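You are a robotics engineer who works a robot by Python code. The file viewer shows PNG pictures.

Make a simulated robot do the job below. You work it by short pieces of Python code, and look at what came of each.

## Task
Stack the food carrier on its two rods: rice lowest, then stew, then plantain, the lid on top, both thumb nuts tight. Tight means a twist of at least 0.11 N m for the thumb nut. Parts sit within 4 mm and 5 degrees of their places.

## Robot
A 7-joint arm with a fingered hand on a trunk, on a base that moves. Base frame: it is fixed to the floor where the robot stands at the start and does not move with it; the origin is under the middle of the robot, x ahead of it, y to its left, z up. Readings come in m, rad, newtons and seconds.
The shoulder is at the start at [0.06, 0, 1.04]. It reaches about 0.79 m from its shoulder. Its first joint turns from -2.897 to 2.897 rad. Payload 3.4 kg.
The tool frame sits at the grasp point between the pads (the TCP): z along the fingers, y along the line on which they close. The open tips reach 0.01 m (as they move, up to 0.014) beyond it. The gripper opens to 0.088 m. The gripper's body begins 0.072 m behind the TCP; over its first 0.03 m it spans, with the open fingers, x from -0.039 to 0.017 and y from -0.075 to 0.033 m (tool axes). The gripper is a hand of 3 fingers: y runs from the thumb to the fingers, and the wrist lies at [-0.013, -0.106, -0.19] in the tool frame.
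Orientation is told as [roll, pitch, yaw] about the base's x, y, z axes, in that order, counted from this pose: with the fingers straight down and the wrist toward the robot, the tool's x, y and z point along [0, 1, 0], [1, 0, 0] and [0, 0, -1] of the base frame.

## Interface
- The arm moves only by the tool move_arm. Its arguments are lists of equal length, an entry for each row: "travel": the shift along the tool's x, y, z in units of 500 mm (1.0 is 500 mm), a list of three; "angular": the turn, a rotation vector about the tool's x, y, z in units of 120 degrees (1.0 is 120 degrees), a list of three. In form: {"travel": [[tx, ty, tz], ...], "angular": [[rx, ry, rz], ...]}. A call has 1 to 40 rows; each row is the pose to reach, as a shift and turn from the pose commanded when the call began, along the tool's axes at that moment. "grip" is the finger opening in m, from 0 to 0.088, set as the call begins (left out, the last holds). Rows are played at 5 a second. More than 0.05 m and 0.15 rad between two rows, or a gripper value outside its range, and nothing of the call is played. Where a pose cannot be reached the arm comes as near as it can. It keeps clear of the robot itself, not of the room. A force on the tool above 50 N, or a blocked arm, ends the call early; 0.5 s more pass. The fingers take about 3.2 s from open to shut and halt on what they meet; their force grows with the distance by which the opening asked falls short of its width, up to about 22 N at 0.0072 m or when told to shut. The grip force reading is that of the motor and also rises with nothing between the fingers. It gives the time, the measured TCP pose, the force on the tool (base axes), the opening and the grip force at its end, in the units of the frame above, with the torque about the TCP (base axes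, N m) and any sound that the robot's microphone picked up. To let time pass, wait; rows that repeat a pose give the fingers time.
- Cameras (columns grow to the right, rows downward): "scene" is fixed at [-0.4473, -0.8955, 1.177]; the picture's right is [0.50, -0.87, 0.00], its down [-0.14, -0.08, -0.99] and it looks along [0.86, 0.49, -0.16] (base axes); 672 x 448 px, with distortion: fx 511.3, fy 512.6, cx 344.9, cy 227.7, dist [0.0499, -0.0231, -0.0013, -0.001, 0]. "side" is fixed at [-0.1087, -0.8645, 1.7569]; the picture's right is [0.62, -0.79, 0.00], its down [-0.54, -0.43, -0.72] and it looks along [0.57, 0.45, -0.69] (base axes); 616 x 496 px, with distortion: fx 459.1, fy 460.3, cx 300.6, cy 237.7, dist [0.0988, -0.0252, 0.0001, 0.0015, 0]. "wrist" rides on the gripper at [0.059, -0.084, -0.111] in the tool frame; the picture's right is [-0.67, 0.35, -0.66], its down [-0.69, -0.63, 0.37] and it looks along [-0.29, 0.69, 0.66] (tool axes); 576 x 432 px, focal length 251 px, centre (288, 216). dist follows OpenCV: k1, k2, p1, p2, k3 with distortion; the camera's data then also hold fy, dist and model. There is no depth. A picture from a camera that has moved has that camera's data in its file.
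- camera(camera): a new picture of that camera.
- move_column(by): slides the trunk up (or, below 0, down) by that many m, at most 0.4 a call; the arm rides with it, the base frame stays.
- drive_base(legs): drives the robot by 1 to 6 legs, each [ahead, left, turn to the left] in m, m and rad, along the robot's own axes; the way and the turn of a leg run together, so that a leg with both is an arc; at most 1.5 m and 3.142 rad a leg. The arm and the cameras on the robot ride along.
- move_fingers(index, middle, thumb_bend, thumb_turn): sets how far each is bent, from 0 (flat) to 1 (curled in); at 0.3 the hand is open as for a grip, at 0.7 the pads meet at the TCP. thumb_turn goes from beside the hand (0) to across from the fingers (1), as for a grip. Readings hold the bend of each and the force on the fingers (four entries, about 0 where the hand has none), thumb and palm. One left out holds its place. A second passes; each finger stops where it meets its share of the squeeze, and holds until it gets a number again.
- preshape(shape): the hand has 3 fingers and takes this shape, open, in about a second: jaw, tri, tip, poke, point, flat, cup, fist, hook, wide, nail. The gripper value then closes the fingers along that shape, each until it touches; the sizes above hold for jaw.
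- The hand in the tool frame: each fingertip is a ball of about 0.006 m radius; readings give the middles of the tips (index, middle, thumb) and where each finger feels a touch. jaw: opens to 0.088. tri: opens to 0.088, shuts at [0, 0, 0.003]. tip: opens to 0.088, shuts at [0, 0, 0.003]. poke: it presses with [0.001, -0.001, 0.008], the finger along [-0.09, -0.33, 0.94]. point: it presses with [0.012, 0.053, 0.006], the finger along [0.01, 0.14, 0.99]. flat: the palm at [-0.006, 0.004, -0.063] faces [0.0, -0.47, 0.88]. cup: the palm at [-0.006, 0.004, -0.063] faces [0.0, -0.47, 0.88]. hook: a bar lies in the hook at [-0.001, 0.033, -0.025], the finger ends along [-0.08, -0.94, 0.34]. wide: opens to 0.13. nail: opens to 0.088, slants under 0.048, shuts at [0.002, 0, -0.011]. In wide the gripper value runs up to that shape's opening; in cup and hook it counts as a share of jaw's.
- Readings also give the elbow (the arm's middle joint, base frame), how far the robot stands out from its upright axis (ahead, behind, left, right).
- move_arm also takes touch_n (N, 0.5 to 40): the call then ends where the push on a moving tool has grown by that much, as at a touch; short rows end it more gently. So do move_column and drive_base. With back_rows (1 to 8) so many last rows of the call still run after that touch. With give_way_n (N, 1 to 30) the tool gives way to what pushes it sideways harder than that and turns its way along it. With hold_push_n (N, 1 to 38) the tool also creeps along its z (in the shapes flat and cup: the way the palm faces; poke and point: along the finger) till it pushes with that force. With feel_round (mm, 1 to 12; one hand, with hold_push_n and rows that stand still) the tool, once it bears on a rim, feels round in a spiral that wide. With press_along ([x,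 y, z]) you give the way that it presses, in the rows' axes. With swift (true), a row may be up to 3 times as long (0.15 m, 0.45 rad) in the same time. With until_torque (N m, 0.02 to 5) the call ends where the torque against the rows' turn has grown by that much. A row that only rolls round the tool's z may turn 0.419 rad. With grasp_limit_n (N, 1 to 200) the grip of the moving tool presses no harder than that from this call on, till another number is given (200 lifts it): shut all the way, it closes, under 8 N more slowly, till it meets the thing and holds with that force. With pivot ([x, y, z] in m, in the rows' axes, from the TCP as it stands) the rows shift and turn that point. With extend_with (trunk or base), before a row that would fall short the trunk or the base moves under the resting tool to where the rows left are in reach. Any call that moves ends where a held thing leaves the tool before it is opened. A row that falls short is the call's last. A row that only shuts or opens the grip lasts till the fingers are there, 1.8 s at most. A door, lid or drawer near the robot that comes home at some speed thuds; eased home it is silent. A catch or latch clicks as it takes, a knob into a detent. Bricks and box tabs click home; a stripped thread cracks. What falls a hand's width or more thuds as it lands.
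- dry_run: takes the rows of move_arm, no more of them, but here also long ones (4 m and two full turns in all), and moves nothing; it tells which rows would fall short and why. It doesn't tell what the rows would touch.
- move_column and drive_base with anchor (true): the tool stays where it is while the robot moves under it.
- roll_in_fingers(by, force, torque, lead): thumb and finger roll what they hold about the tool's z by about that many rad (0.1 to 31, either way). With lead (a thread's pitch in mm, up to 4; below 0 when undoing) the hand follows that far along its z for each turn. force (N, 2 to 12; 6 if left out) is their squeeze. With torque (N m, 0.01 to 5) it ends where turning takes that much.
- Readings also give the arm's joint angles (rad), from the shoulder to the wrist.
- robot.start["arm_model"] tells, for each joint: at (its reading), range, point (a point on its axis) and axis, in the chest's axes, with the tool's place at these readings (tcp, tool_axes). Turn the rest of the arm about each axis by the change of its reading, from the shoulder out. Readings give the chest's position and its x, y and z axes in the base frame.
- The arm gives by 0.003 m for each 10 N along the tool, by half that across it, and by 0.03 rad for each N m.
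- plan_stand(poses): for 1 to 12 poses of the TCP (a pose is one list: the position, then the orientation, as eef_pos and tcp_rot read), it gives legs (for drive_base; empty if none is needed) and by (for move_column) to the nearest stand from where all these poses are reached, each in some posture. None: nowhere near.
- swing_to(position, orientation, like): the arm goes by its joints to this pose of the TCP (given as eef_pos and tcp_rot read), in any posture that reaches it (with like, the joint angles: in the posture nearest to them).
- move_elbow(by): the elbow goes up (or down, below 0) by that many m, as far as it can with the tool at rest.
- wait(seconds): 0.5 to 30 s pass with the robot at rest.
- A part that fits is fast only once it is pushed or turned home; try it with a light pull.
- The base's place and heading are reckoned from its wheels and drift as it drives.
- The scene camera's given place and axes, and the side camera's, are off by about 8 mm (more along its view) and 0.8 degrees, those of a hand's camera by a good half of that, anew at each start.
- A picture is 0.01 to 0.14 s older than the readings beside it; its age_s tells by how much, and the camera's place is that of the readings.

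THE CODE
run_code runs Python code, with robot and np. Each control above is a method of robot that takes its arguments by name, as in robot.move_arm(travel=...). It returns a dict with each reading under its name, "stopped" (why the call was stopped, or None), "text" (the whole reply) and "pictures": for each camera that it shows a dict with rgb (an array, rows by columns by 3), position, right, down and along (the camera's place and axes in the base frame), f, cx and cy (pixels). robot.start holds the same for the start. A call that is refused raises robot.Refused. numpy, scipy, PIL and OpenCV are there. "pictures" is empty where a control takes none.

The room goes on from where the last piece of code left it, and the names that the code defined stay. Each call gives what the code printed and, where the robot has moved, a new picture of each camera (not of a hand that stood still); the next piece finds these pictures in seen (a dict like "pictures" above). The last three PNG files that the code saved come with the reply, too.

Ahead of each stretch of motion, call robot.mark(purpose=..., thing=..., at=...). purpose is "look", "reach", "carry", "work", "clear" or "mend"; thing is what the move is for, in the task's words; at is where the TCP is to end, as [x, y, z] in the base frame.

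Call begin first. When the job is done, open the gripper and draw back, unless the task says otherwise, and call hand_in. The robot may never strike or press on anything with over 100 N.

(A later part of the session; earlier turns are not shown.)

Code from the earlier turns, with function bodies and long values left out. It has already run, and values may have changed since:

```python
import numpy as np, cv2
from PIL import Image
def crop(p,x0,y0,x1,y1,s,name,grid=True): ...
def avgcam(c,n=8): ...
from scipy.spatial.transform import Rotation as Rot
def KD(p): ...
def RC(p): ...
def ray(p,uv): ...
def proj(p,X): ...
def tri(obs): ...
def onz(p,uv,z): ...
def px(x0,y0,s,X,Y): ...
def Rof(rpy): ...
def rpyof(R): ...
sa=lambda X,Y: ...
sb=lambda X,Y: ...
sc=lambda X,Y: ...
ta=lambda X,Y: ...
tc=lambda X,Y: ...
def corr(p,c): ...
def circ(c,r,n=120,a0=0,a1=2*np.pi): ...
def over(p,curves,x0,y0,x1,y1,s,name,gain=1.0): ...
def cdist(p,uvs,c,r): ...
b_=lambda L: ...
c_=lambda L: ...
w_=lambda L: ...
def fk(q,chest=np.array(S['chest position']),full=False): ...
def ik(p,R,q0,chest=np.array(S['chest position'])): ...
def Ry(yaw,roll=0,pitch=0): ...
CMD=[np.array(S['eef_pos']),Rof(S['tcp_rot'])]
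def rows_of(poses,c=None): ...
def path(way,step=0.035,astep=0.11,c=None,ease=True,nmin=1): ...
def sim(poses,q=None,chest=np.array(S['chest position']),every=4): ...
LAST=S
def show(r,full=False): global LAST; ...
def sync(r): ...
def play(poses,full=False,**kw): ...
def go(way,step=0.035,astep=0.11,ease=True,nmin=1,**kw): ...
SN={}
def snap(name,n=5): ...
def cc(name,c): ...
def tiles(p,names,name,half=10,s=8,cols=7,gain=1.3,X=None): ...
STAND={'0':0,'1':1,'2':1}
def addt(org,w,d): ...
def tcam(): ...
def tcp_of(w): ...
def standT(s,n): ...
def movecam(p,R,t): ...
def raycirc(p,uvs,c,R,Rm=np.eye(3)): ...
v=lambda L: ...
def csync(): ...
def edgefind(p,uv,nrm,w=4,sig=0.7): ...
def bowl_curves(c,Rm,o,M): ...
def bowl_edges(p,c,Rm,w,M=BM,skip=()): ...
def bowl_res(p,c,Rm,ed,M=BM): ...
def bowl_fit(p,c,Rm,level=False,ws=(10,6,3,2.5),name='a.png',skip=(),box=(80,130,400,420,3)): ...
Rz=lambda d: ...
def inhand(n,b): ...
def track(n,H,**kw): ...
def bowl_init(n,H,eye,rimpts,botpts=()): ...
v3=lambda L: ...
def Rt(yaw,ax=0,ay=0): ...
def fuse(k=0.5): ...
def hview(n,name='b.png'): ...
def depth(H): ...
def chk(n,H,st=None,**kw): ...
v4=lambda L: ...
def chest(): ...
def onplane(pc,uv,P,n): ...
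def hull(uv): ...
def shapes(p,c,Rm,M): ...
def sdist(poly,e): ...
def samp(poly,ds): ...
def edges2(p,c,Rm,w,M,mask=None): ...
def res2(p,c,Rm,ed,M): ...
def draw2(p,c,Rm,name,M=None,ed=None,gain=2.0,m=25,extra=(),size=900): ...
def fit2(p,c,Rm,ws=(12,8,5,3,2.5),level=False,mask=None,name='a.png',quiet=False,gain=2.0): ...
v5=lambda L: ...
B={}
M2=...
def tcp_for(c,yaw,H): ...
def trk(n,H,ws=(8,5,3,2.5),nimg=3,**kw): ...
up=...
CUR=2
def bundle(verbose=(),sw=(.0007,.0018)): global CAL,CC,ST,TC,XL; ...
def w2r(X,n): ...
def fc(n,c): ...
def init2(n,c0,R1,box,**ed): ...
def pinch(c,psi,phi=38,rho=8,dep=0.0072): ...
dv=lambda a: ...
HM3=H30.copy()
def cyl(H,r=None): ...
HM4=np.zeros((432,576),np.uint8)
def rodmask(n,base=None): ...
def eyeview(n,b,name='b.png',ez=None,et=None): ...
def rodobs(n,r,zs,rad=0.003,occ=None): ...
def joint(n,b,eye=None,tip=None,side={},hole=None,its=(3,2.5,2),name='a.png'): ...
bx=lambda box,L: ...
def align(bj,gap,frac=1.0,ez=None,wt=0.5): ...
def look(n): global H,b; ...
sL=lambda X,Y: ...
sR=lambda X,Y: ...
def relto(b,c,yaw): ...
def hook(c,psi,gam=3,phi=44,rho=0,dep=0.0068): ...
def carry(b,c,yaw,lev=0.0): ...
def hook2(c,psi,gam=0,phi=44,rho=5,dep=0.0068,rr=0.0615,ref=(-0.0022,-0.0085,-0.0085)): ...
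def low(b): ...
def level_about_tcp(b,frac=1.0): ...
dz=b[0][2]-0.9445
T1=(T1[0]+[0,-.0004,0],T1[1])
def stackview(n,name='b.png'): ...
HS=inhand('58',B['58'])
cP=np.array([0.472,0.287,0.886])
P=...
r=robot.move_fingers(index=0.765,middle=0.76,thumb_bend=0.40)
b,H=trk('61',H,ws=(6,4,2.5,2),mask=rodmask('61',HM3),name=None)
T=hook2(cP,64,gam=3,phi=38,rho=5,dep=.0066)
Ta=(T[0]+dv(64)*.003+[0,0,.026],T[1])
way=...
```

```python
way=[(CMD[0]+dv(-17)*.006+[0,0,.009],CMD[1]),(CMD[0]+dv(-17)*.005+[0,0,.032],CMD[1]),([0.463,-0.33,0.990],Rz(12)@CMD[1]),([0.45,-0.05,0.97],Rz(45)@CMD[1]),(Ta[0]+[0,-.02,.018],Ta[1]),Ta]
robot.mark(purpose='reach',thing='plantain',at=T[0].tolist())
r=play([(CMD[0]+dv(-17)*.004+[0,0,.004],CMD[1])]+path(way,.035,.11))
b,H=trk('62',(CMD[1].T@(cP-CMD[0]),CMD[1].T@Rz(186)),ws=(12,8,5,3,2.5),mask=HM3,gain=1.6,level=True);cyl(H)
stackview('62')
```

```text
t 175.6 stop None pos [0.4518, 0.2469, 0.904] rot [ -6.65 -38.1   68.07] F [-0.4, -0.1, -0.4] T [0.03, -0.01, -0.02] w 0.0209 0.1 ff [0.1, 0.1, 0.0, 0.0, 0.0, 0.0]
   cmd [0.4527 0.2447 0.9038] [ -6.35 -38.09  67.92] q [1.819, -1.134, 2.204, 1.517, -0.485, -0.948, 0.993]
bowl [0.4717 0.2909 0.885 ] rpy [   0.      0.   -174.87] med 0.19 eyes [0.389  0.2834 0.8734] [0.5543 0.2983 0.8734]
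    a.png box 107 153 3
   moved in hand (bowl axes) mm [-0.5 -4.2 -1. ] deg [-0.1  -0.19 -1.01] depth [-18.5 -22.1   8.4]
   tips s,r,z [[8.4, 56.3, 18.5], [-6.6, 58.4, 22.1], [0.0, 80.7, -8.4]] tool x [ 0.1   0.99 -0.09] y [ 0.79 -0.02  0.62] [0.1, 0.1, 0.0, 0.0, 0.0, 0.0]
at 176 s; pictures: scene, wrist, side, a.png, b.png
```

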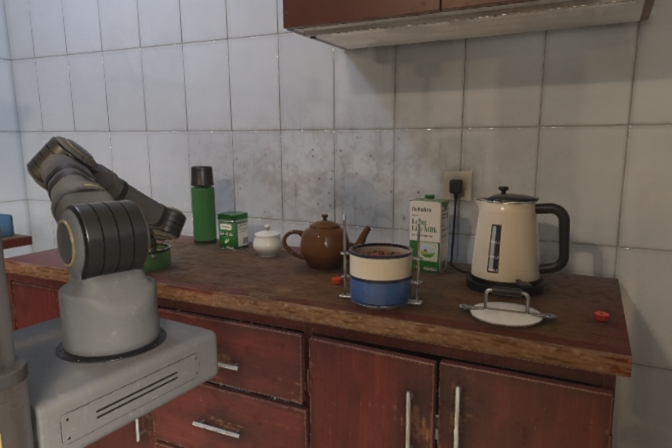

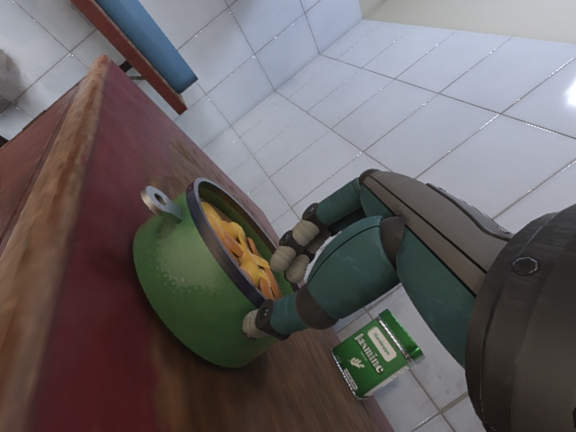

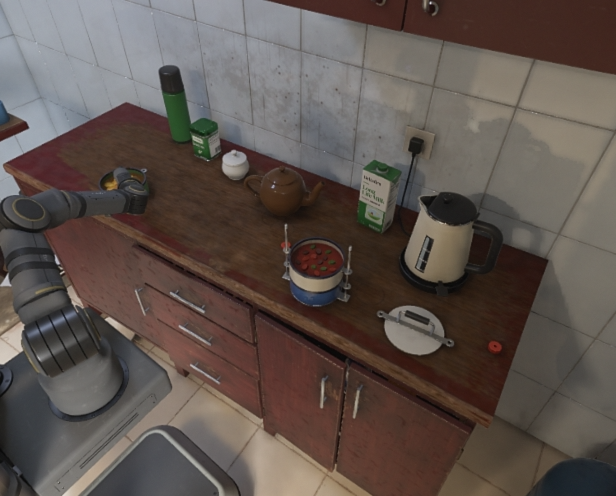

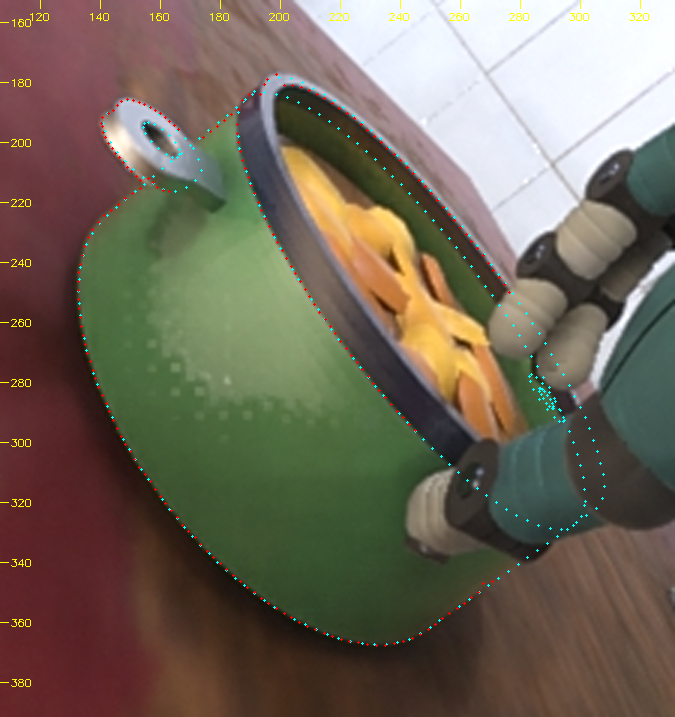

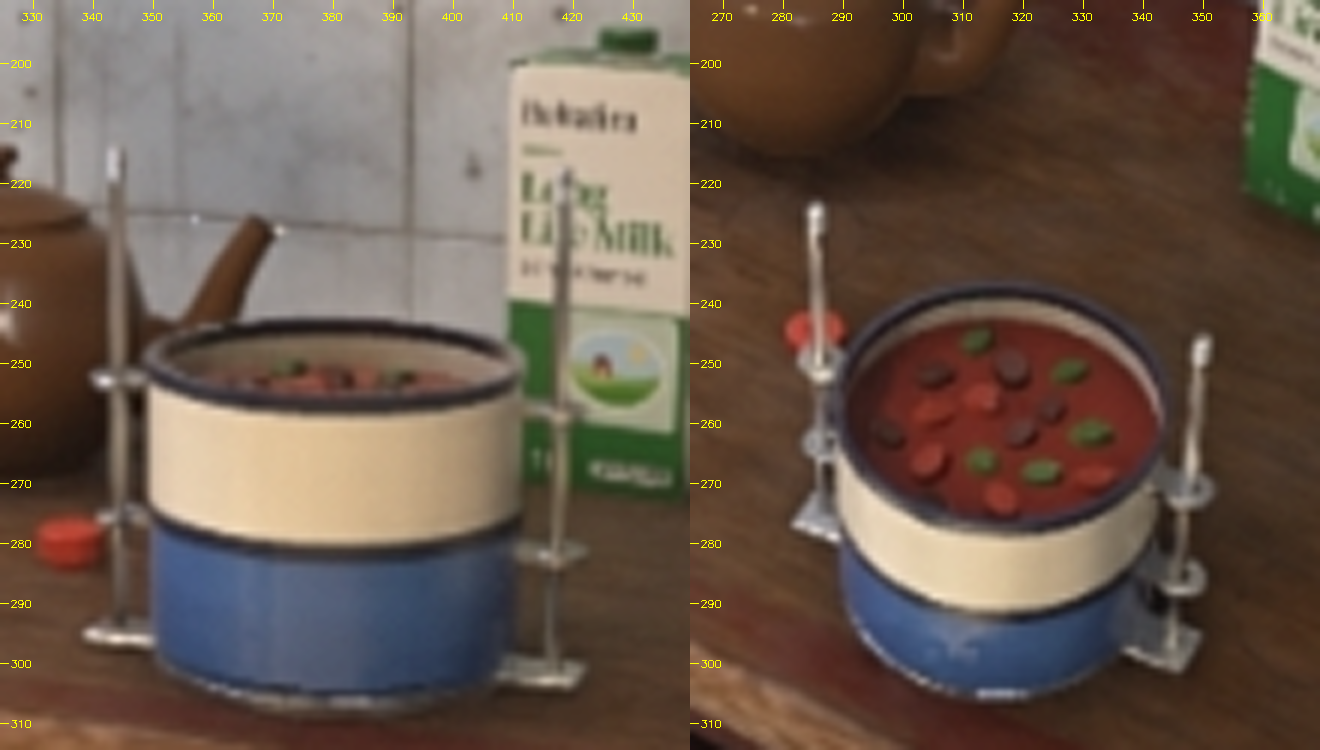

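```python
print(LAST['fingertips'],LAST['bend'])
b62=b
T=(CMD[0]+[0,0,-.0268]-dv(66)*.0015,CMD[1])
robot.mark(purpose='reach',thing='plantain',at=T[0].tolist())
r=go([(CMD[0]+[0,0,-.020],CMD[1]),T],step=.005,touch_n=3)
b,H=trk('63',(CMD[1].T@(b62[0]-CMD[0]),CMD[1].T@b62[1]),mask=HM3,name=None);cyl(H)
if depth(H)[0]>6.3:
    r=robot.move_fingers(index=0.80,middle=0.785,thumb_bend=0.59);show(r);print(r['fingertips'],r['bend'],r.get('touch'))
    b,H=trk('64',H,ws=(12,8,5,3,2),mask=HM4|HM3,gain=1.6);cyl(H);print(low(b))
```

```text
[[0.0046, -0.0046, -0.0038], [-0.0086, -0.0039, -0.0063], [-0.0023, -0.0406, 0.003]] [0.76, 0.76, 0.44, 1.0]
t 177.5 stop None pos [0.4517, 0.2428, 0.8785] rot [ -6.59 -38.22  68.07] F [0.6, -0.3, 1.2] T [0.0, 0.02, -0.02] w 0.021 0.8 ff [1.6, 0.0, 0.0, 0.0, 0.1, 0.1]
   cmd [0.4521 0.2434 0.877 ] [ -6.35 -38.09  67.92] q [1.834, -1.194, 2.231, 1.504, -0.421, -0.97, 0.949]
bowl [0.4716 0.2901 0.8851] rpy [   0.07    0.04 -175.4 ] med 0.1 eyes [0.3888 0.2834 0.8735] [0.5543 0.2967 0.8736]
   moved in hand (bowl axes) mm [-0.3 -0.8 -0.8] deg [ 0.07 -0.26 -0.49] depth [ 7.7  4.2 34.7]
   tips s,r,z [[8.0, 58.1, -7.7], [-6.5, 60.2, -4.2], [0.0, 82.4, -34.7]] tool x [ 0.1   0.99 -0.09] y [ 0.78 -0.02  0.62] [1.6, 0.0, 0.0, 0.0, 0.1, 0.1]
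t 178.7 stop None pos [0.4506, 0.2436, 0.8767] rot [ -6.7  -37.7   68.18] F [-0.4, -0.3, 0.2] T [-0.24, 0.12, 0.02] w 0.0078 14.3 ff [6.7, 9.0, 0.1, 0.0, 12.6, 0.1]
   cmd [0.4521 0.2434 0.877 ] [ -6.35 -38.09  67.92] q [1.834, -1.194, 2.229, 1.503, -0.431, -0.965, 0.955]
[[0.0041, -0.0059, -0.0059], [-0.0088, -0.004, -0.0078], [-0.0006, -0.025, 0.0034]] [0.76, 0.77, 0.6, 1.0] [[0.0063, -0.0077, -0.0027], [-0.0096, -0.0063, -0.0098], [-0.0004, -0.0222, 0.0062]]
bowl [0.4723 0.2925 0.8848] rpy [   0.22    0.12 -176.85] med 0.13 eyes [0.3895 0.2879 0.873 ] [0.5552 0.297  0.8733]
    a.png box 143 127 3
   moved in hand (bowl axes) mm [-1.8 -1.6  1.9] deg [-0.33  0.27 -1.66] depth [ 8.3  4.5 26.9]
   tips s,r,z [[6.1, 62.7, -8.3], [-7.3, 63.3, -4.5], [0.0, 72.2, -26.9]] tool x [ 0.07  0.99 -0.09] y [0.79 0.   0.61] [6.7, 9.0, 0.1, 0.0, 12.6, 0.1]
0.8310097745907431
at 179 s; pictures: scene, wrist, side, a.png
```

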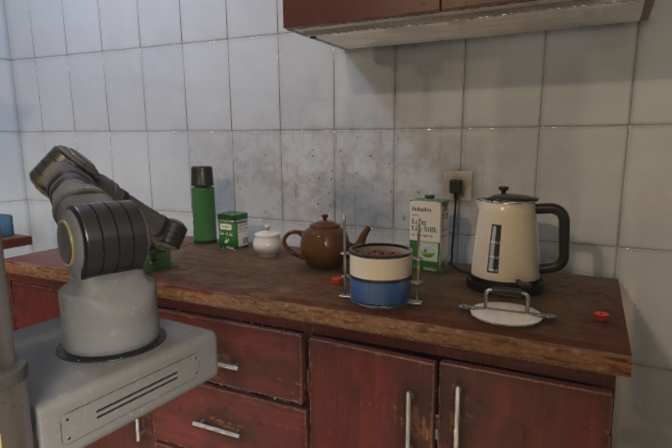

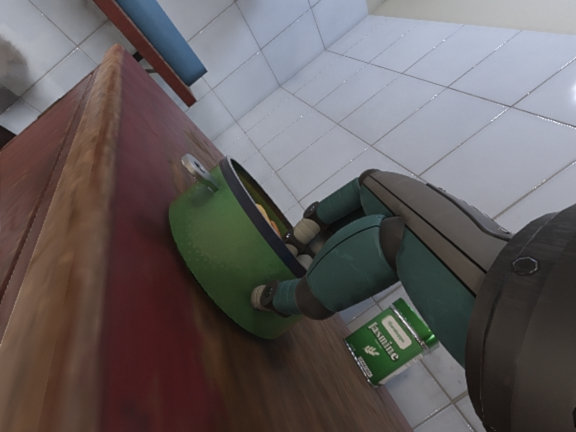

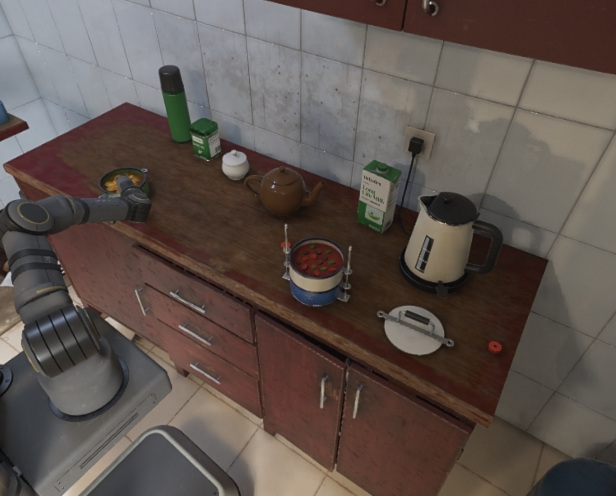

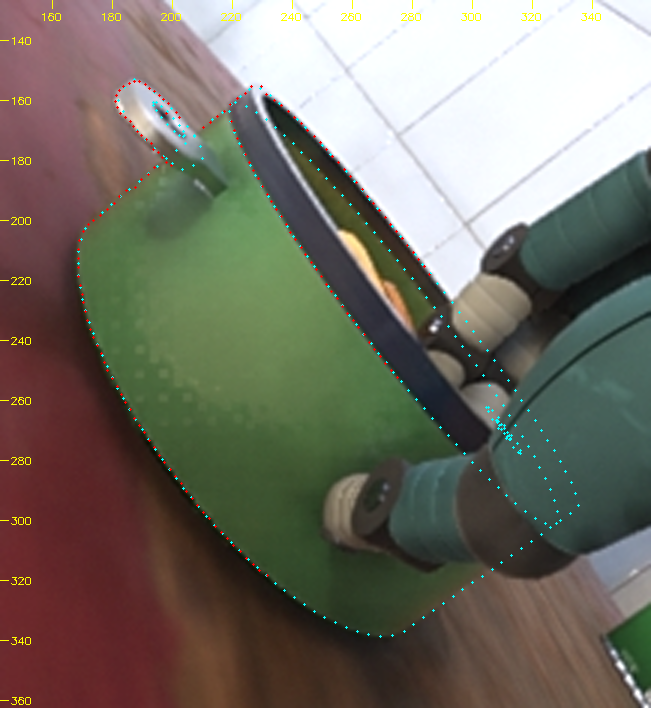

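```python
T=up(CMD,.008)
robot.mark(purpose='carry',thing='plantain',at=T[0].tolist())
r=go([T],step=.002);print(r['fingertips'],r['bend'],r.get('touch'))
b,H=trk('65',H,ws=(12,8,5,3,2),mask=HM4|HM3,gain=1.6);cyl(H);print(low(b))
```

```text
t 180.5 stop None pos [0.451, 0.2438, 0.885] rot [ -6.36 -37.82  67.9 ] F [-0.3, -0.4, -4.3] T [-0.18, 0.2, -0.01] w 0.0083 14.2 ff [7.4, 7.2, 0.0, 0.0, 13.4, 0.1]
   cmd [0.4521 0.2434 0.885 ] [ -6.35 -38.09  67.92] q [1.827, -1.173, 2.218, 1.513, -0.449, -0.962, 0.97]
[[0.0037, -0.0031, -0.0048], [-0.0086, -0.0059, -0.0098], [0.0045, -0.0251, 0.0034]] [0.76, 0.78, 0.56, 0.98] [[0.0058, -0.0056, -0.006], [-0.0082, -0.009, -0.0121], [0.0018, -0.0236, 0.0051]]
bowl [0.4752 0.2867 0.8947] rpy [  3.8    1.14 176.96] med 0.71 eyes [0.3926 0.2903 0.8814] [0.5583 0.2815 0.8847]
    a.png box 147 128 3
   moved in hand (bowl axes) mm [-1.4  5.3  1.9] deg [ 3.85  1.06 -6.01] depth [12.   9.5 32.7]
   tips s,r,z [[1.2, 55.5, -12.0], [-12.8, 61.1, -9.5], [0.0, 66.7, -32.7]] tool x [-0.08  1.   -0.04] y [0.75 0.09 0.66] [7.4, 7.2, 0.0, 0.0, 13.4, 0.1]
0.8369422313462763
at 181 s; pictures: scene, wrist, side, a.png
```

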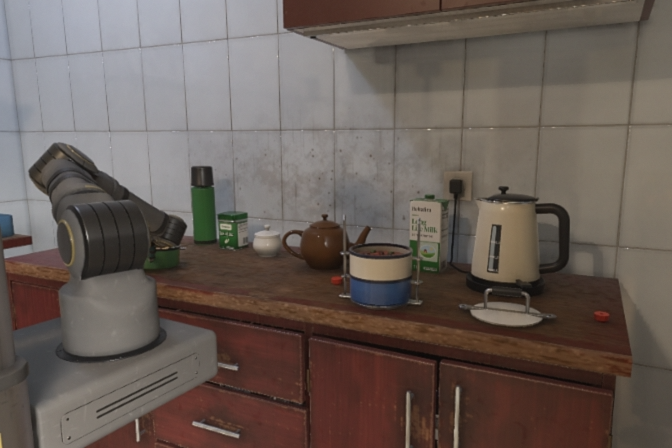

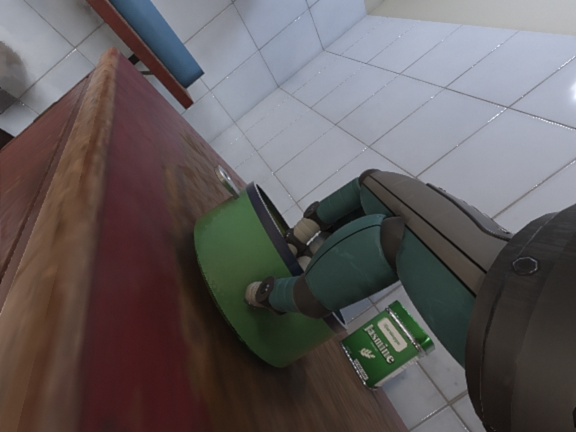

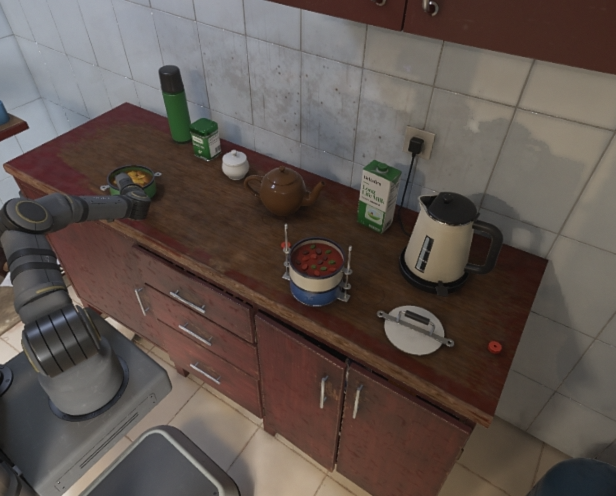

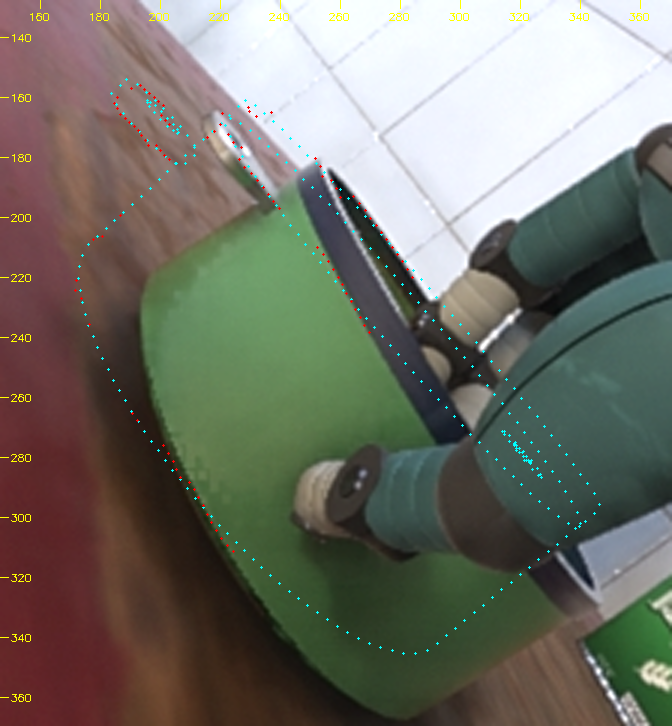

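```python
H=init2('65',(0.495,0.275,0.891),Rz(160),(147,128,3),body=[(315,163),(375,222),(415,285),(220,232),(141,310),(160,440),(250,605),(395,717),(500,655),(598,600)],eye=[(206,125),(217,113),(232,175)],band=[(305,215),(345,300),(415,425)])
b,H=trk('65',H,ws=(4,3,2,1.5),mask=HM4|HM3,gain=1.6);cyl(H);print(low(b))
```

```text
init [ 0.4  0.3 -0.9 -1.  -0.4  1.8  1.6 -0.3 -1.9  1.4 -1.1  0.4  0.1 -0.7 -1.  -0.5]
bowl [0.4954 0.2771 0.8893] rpy [ -0.08  -5.44 159.09] med 0.13 eyes [0.4172 0.307  0.8856] [0.5716 0.248  0.8699]
    a.png box 168 139 3
   moved in hand (bowl axes) mm [0.6 0.7 0.9] deg [ 0.95 -0.11  2.54] depth [ 6.9  2.5 26.8]
   tips s,r,z [[7.3, 62.1, -6.9], [-6.5, 63.2, -2.5], [0.0, 72.3, -26.8]] tool x [-0.33  0.93 -0.18] y [0.7  0.37 0.61] [7.4, 7.2, 0.0, 0.0, 13.4, 0.1]
0.8300570331017432
at 181 s; pictures: a.png
```

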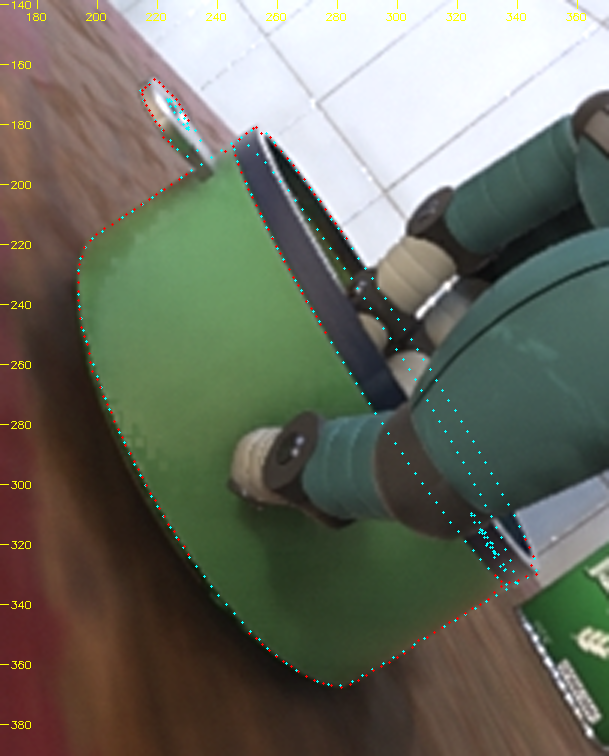

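```python
T=up(CMD,-.0075)
robot.mark(purpose='mend',thing='plantain',at=T[0].tolist())
r=go([T],step=.003)
r=robot.move_fingers(index=0.785,middle=0.765,thumb_bend=0.38);show(r);print(r['fingertips'],r['bend'],r.get('touch'))
c=np.array([0.488,0.273,0.885])
b,H=trk('66',(CMD[1].T@(c-CMD[0]),CMD[1].T@Rz(162)),ws=(12,8,5,3,2.5),mask=HM3,gain=1.6,level=True);cyl(H)
```

```text
t 181.8 stop None pos [0.4521, 0.2431, 0.8785] rot [ -6.47 -37.82  67.9 ] F [-1.0, 0.2, -3.3] T [-0.16, 0.11, 0.0] w 0.0081 12.6 ff [5.8, 7.2, 0.0, 0.0, 11.9, 0.0]
   cmd [0.4521 0.2434 0.8775] [ -6.35 -38.09  67.92] q [1.834, -1.192, 2.227, 1.503, -0.433, -0.965, 0.96]
t 183.1 stop None pos [0.4518, 0.2429, 0.878] rot [ -6.47 -38.39  67.95] F [-0.7, -1.0, -0.7] T [-0.04, 0.03, -0.01] w 0.0222 0.5 ff [0.0, 0.0, 0.0, 0.0, 1.1, 0.1]
   cmd [0.4521 0.2434 0.8775] [ -6.35 -38.09  67.92] q [1.834, -1.196, 2.231, 1.504, -0.415, -0.974, 0.949]
[[0.0041, -0.0076, -0.0066], [-0.0077, -0.0035, -0.0062], [0.0, -0.0429, 0.0032]] [0.77, 0.76, 0.39, 0.99] [None, None, [-0.0013, -0.0384, 0.0057]]
bowl [0.4885 0.2742 0.8852] rpy [  0.     0.   163.74] med 0.17 eyes [0.4089 0.2975 0.8736] [0.5682 0.251  0.8736]
    a.png box 160 144 3
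   moved in hand (bowl axes) mm [-0.1 -1.7 -0.2] deg [ 0.41 -0.11  1.76] depth [ 7.6  4.3 36.8]
   tips s,r,z [[12.7, 59.0, -7.6], [0.7, 52.1, -4.3], [0.0, 77.4, -36.8]] tool x [-0.21  0.97 -0.09] y [0.75 0.22 0.62] [0.0, 0.0, 0.0, 0.0, 1.1, 0.1]
at 183 s; pictures: scene, wrist, side, a.png
```

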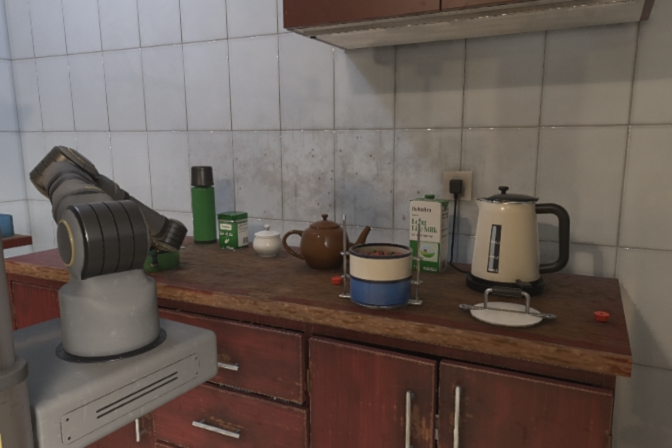

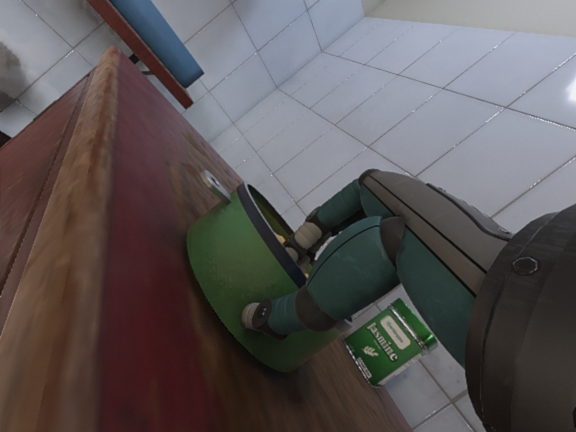

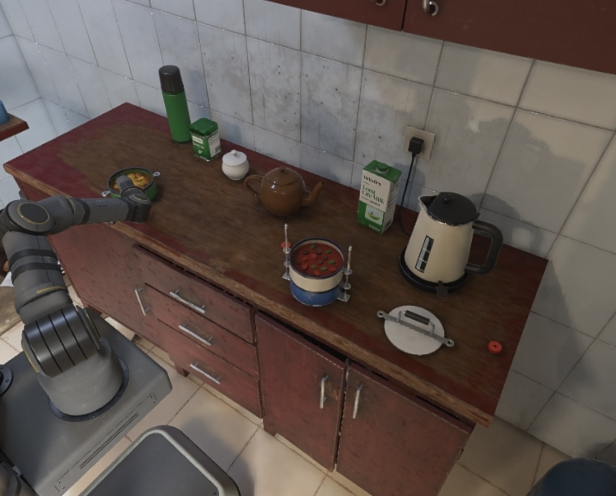

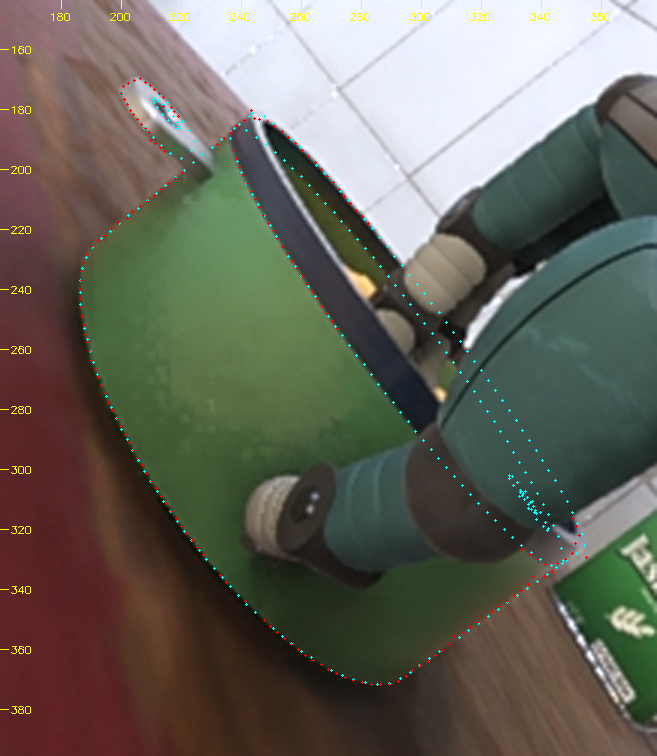

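```python
b66=b
c=CMD[0]+CMD[1]@H[0];print(c)
T=hook2(c,45,gam=5,phi=43,rho=5,dep=.0058,rr=.0625)
tp=np.array(LAST['fingertips'])@T[1].T+T[0]-c;print(np.hypot(tp[:,0],tp[:,1]),tp[:,2])
robot.mark(purpose='mend',thing='plantain',at=T[0].tolist())
r=go([T],step=.004,astep=.07,touch_n=4)
p,R=np.array(r['eef_pos']),Rof(r['tcp_rot'])
b,H=trk('67',(R.T@(b66[0]-p),R.T@b66[1]),ws=(5,3,2,1.5),mask=HM3,gain=1.6);cyl(H);print(r['fingertips'],r['bend'],r.get('touch'))
```

```text
[0.4887 0.2746 0.8848]
[0.0603 0.0581 0.0794] [-0.0071 -0.0036 -0.038 ]
t 184.3 stop stopped in row 2: the held thing left the tool; the commanded pose is now the measured one pos [0.4521, 0.2424, 0.8778] rot [ -6.88 -38.79  65.66] F [-0.5, 0.5, 0.1] T [0.02, -0.01, 0.0] w 0.0225 0.0 ff [0.0, 0.0, 0.0, 0.0, 0.1, 0.0]
   cmd [0.4521 0.2424 0.8778] [ -6.88 -38.79  65.66] q [1.808, -1.19, 2.229, 1.529, -0.363, -0.937, 0.923]
bowl [0.4878 0.2735 0.8846] rpy [  0.08  -0.1  164.07] med 0.11 eyes [0.408  0.2963 0.8731] [0.5676 0.2507 0.8728]
    a.png box 158 142 3
   moved in hand (bowl axes) mm [ 0.1  0.2 -0. ] deg [ 0.07 -0.1   0.32] depth [ 6.6  4.2 36.4]
   tips s,r,z [[12.9, 59.6, -6.6], [1.3, 52.6, -4.2], [0.0, 76.9, -36.4]] tool x [-0.16  0.98 -0.09] y [0.76 0.18 0.63] [0.0, 0.0, 0.0, 0.0, 0.1, 0.0]
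[[0.0037, -0.0076, -0.0078], [-0.0077, -0.0035, -0.0062], [-0.0018, -0.0423, 0.0032]] [0.78, 0.76, 0.36, 0.99] None
at 184 s; pictures: scene, wrist, side, a.png
```

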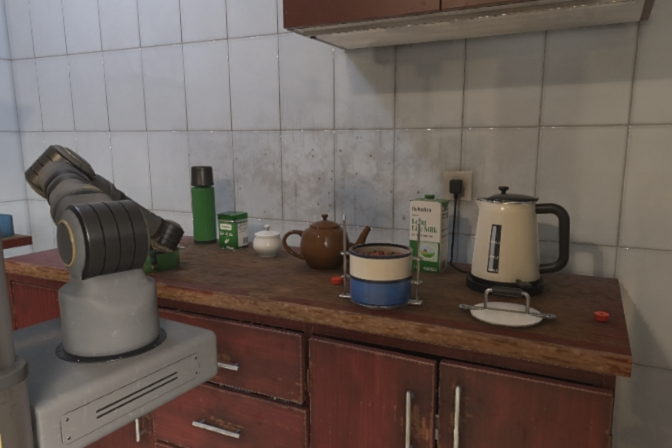

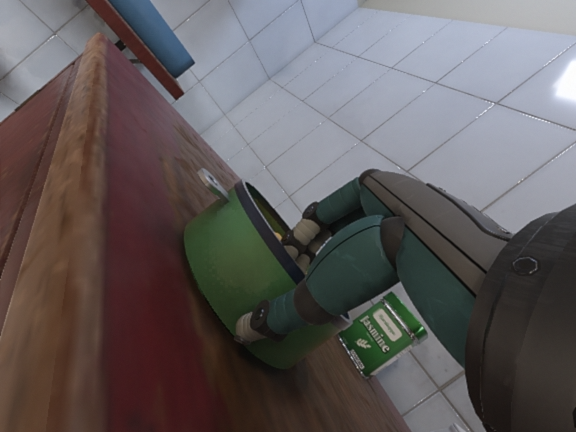

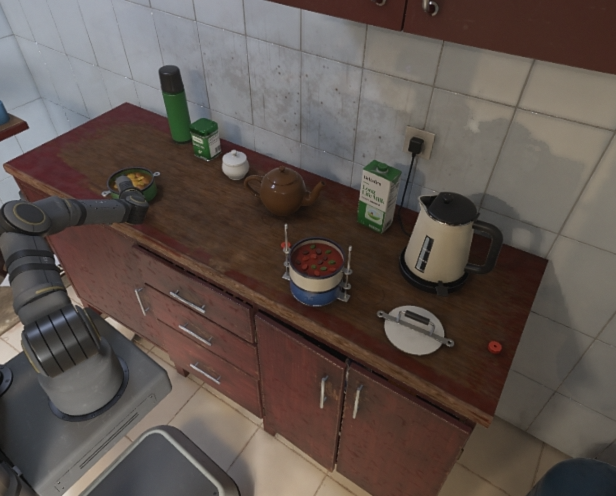

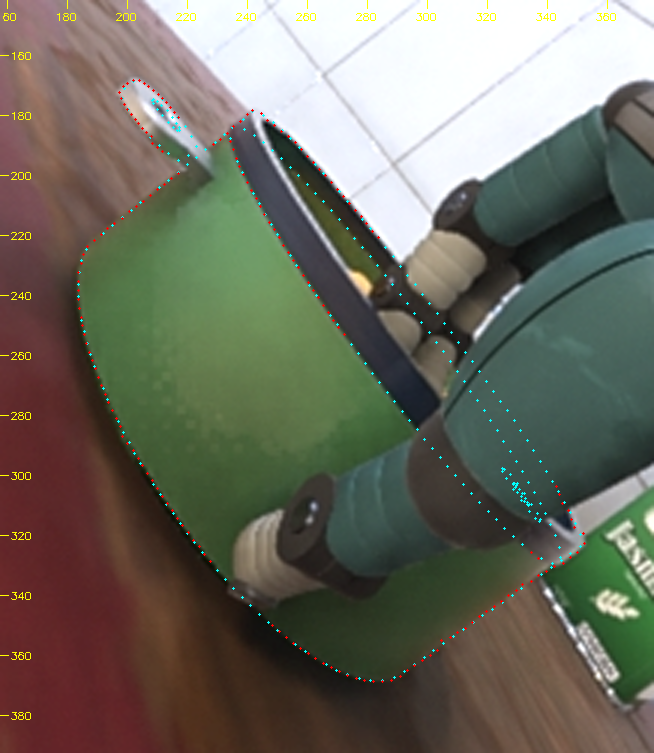

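```python
r=go([T],step=.004,astep=.07,touch_n=4)
p,R=np.array(r['eef_pos']),Rof(r['tcp_rot'])
b,H=trk('68',(R.T@(b66[0]-p),R.T@b66[1]),ws=(5,3,2,1.5),mask=HM3,gain=1.6);cyl(H);print(r['fingertips'],r['bend'],r.get('touch'))
```

```text
t 186.2 stop None pos [0.4553, 0.2374, 0.8781] rot [ -6.99 -43.09  49.62] F [0.5, 0.6, 0.1] T [-0.01, 0.0, 0.02] w 0.0207 0.3 ff [1.0, 0.0, 0.0, 0.1, 0.0, 0.0]
   cmd [0.4555 0.2368 0.8784] [ -6.84 -43.23  49.68] q [1.646, -1.215, 2.208, 1.62, 0.084, -0.742, 0.735]
bowl [0.4889 0.275  0.8851] rpy [ -0.01  -0.01 163.37] med 0.09 eyes [0.4094 0.2987 0.8735] [0.5684 0.2512 0.8734]
    a.png box 133 129 3
   moved in hand (bowl axes) mm [ 0.3 -0.8 -0.3] deg [ 0.11 -0.13 -0.43] depth [ 7.1  4.1 37.5]
   tips s,r,z [[4.6, 61.7, -7.1], [-8.5, 56.6, -4.1], [0.0, 78.3, -37.5]] tool x [ 0.06  0.99 -0.09] y [0.73 0.02 0.69] [1.0, 0.0, 0.0, 0.1, 0.0, 0.0]
[[0.0036, -0.0083, -0.0081], [-0.0076, -0.0025, -0.0054], [0.0011, -0.0414, 0.0028]] [0.78, 0.76, 0.4, 0.99] [[0.0038, -0.0102, -0.0105], None, None]
at 186 s; pictures: scene, wrist, side, a.png
```

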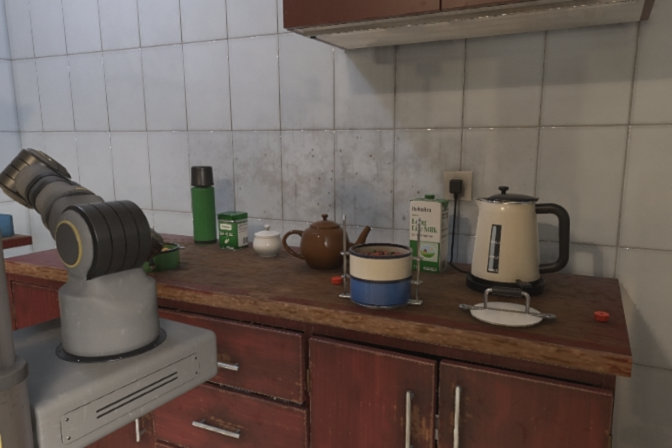

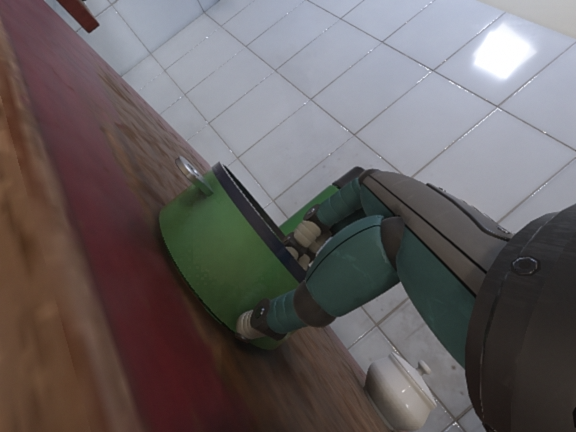

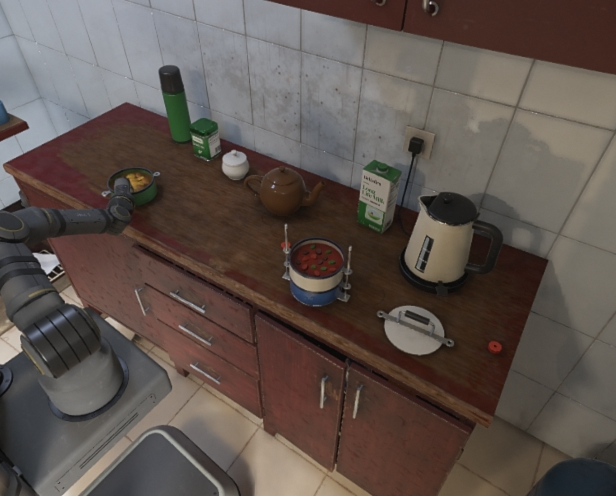

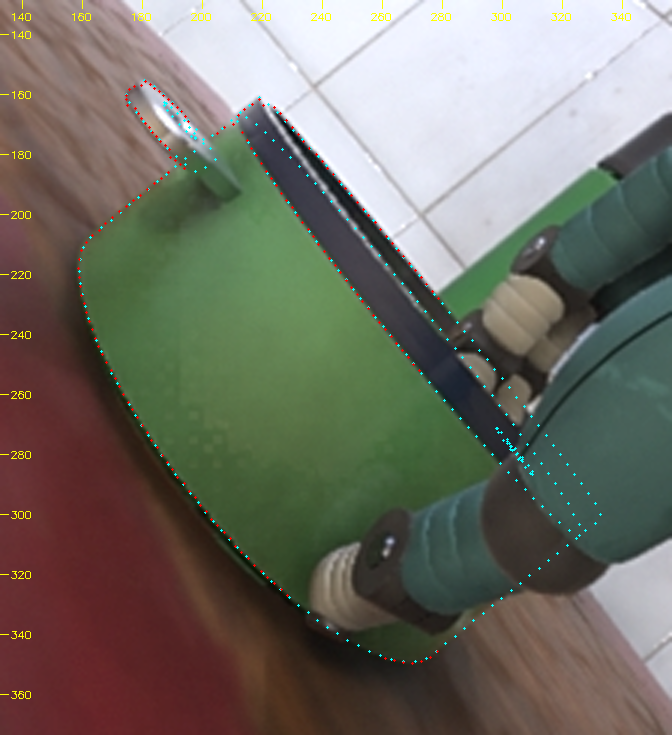

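```python
r=robot.move_fingers(index=0.80,middle=0.78,thumb_bend=0.61);show(r);print(r['fingertips'],r['bend'],r.get('touch'))
def multi(n,H,mask,yaws=(-10,-5,0,5,10),tilts=(0,4,8),**kw):
    if n not in SN: snap(n,4);STAND[n]=CUR
    p,R=tcp_of(SN[n]['wrist']); w=cc(n,'wrist'); c=p+R@H[0];Rm=R@H[1]; piv=p+R@np.mean(LAST['fingertips'][:2],0); d=c-piv;d[2]=0;d/=np.linalg.norm(d); best=None
    for y in yaws:
        for t in tilts:
            D=Rz(y)@Rot.from_rotvec(np.cross(d,[0,0,1])*np.radians(t)).as_matrix()
            bb=fit2(w,piv+D@(c-piv),D@Rm,(6,4,2),mask=mask,name=None,quiet=True)
            ed=edges2(w,*bb,2,M2,mask); sc=np.exp(-res2(w,*bb,ed,M2)**2/.3).sum()
            if best is None or sc>best[0]: best=(sc,bb)
    return trk(n,inhand(n,best[1]),ws=(2.5,2,1.5),mask=mask,**kw)
b,H=multi('69',H,HM4|HM3,gain=1.6);cyl(H);print(low(b))
```

```text
t 188.0 stop None pos [0.4552, 0.2374, 0.8778] rot [ -6.93 -42.74  49.62] F [0.1, -0.6, -0.5] T [-0.12, 0.21, -0.02] w 0.0085 17.5 ff [13.5, 4.8, 0.1, 0.1, 15.4, 0.0]
   cmd [0.4555 0.2368 0.8784] [ -6.84 -43.23  49.68] q [1.648, -1.21, 2.21, 1.621, 0.073, -0.737, 0.738]
[[0.0044, -0.0052, -0.0074], [-0.0082, -0.0085, -0.0116], [0.0047, -0.0266, 0.0028]] [0.78, 0.79, 0.55, 0.97] [[0.0052, -0.0083, -0.0069], [-0.0072, -0.0113, -0.0136], [0.0042, -0.0232, 0.0051]]
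bowl [0.4837 0.2982 0.8863] rpy [ -10.54   -0.01 -174.91] med 0.48 eyes [0.4008 0.2929 0.8749] [0.5661 0.3077 0.8749]
    a.png box 119 105 3
   moved in hand (bowl axes) mm [-0.8 -0.9 -0.4] deg [-0.25  0.08 -0.35] depth [-4.9 -9.1 15.5]
   tips s,r,z [[1.2, 75.2, 4.9], [-7.1, 83.7, 9.1], [0.0, 87.2, -15.5]] tool x [ 0.25  0.94 -0.23] y [ 0.81 -0.08  0.58] [13.5, 4.8, 0.1, 0.1, 15.4, 0.0]
0.8222228591060237
at 188 s; pictures: scene, wrist, side, a.png
```

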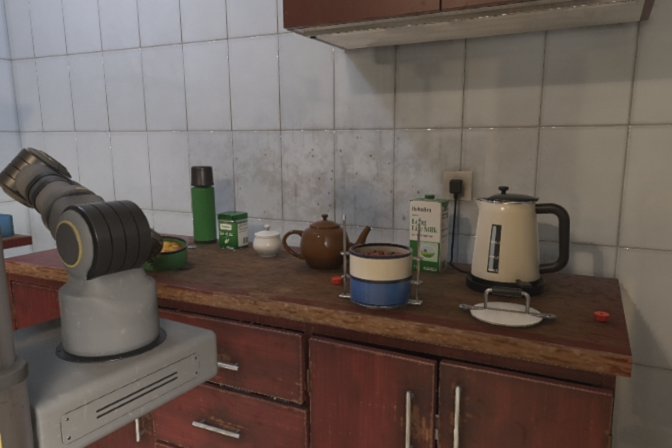

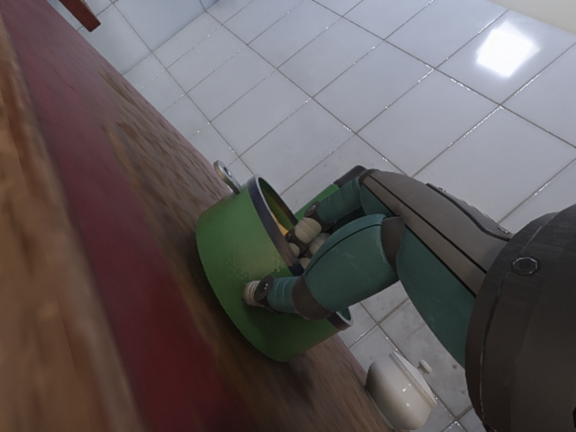

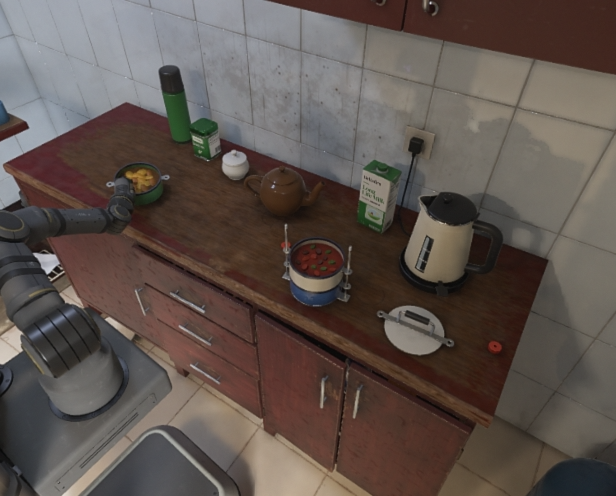

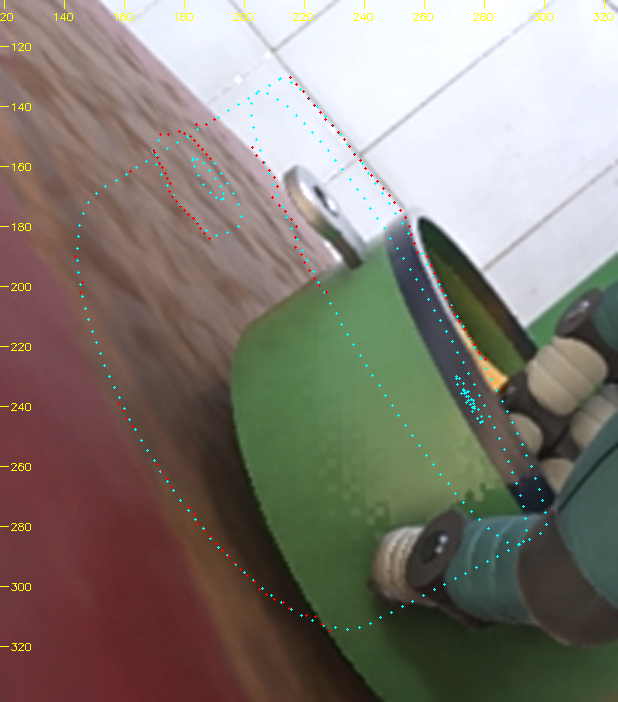

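```python
H=init2('69',(0.505,0.255,0.893),Rz(140),(119,105,3),body=[(415,208),(470,255),(525,330),(300,290),(231,385),(250,500),(320,625),(380,697)],eye=[(284,180),(297,165),(310,232)],band=[(392,265),(430,350),(505,475)])
b,H=trk('69',H,ws=(6,4,3,2,1.5),mask=HM4|HM3,gain=1.6);cyl(H);print(low(b))
ims=[crop(np.clip(SN[n]['wrist']['rgb']*g,0,255),225,195,345,345,3,None) for n,g in [('53',1.3),('54',1.3),('58',1.5),('34',1.8),('68',1.7),('69',1.7),('64',1.7),('65',1.7)]]
Image.fromarray(np.vstack([np.hstack(ims[:4]),np.hstack(ims[4:])])).save('b.png')
```

```text
init [-0.1  0.7 -0.5 -0.1 -0.5  1.7  0.2 -1.  -0.9  1.   0.5 -0.1 -0.  -0.2]
bowl [0.5029 0.2549 0.8949] rpy [ -9.32  -1.76 144.53] med 0.14 eyes [0.4361 0.3047 0.886 ] [0.5713 0.2085 0.8809]
    a.png box 170 135 3
   moved in hand (bowl axes) mm [-1.2 -3.6 -1.8] deg [-0.34 -0.95  0.21] depth [ 7.7  4.3 28. ]
   tips s,r,z [[6.7, 62.2, -7.7], [-7.4, 63.3, -4.3], [0.0, 72.5, -28.0]] tool x [-0.31  0.94 -0.14] y [0.76 0.33 0.55] [13.5, 4.8, 0.1, 0.1, 15.4, 0.0]
0.8318001670371911
at 188 s; pictures: a.png, b.png
```

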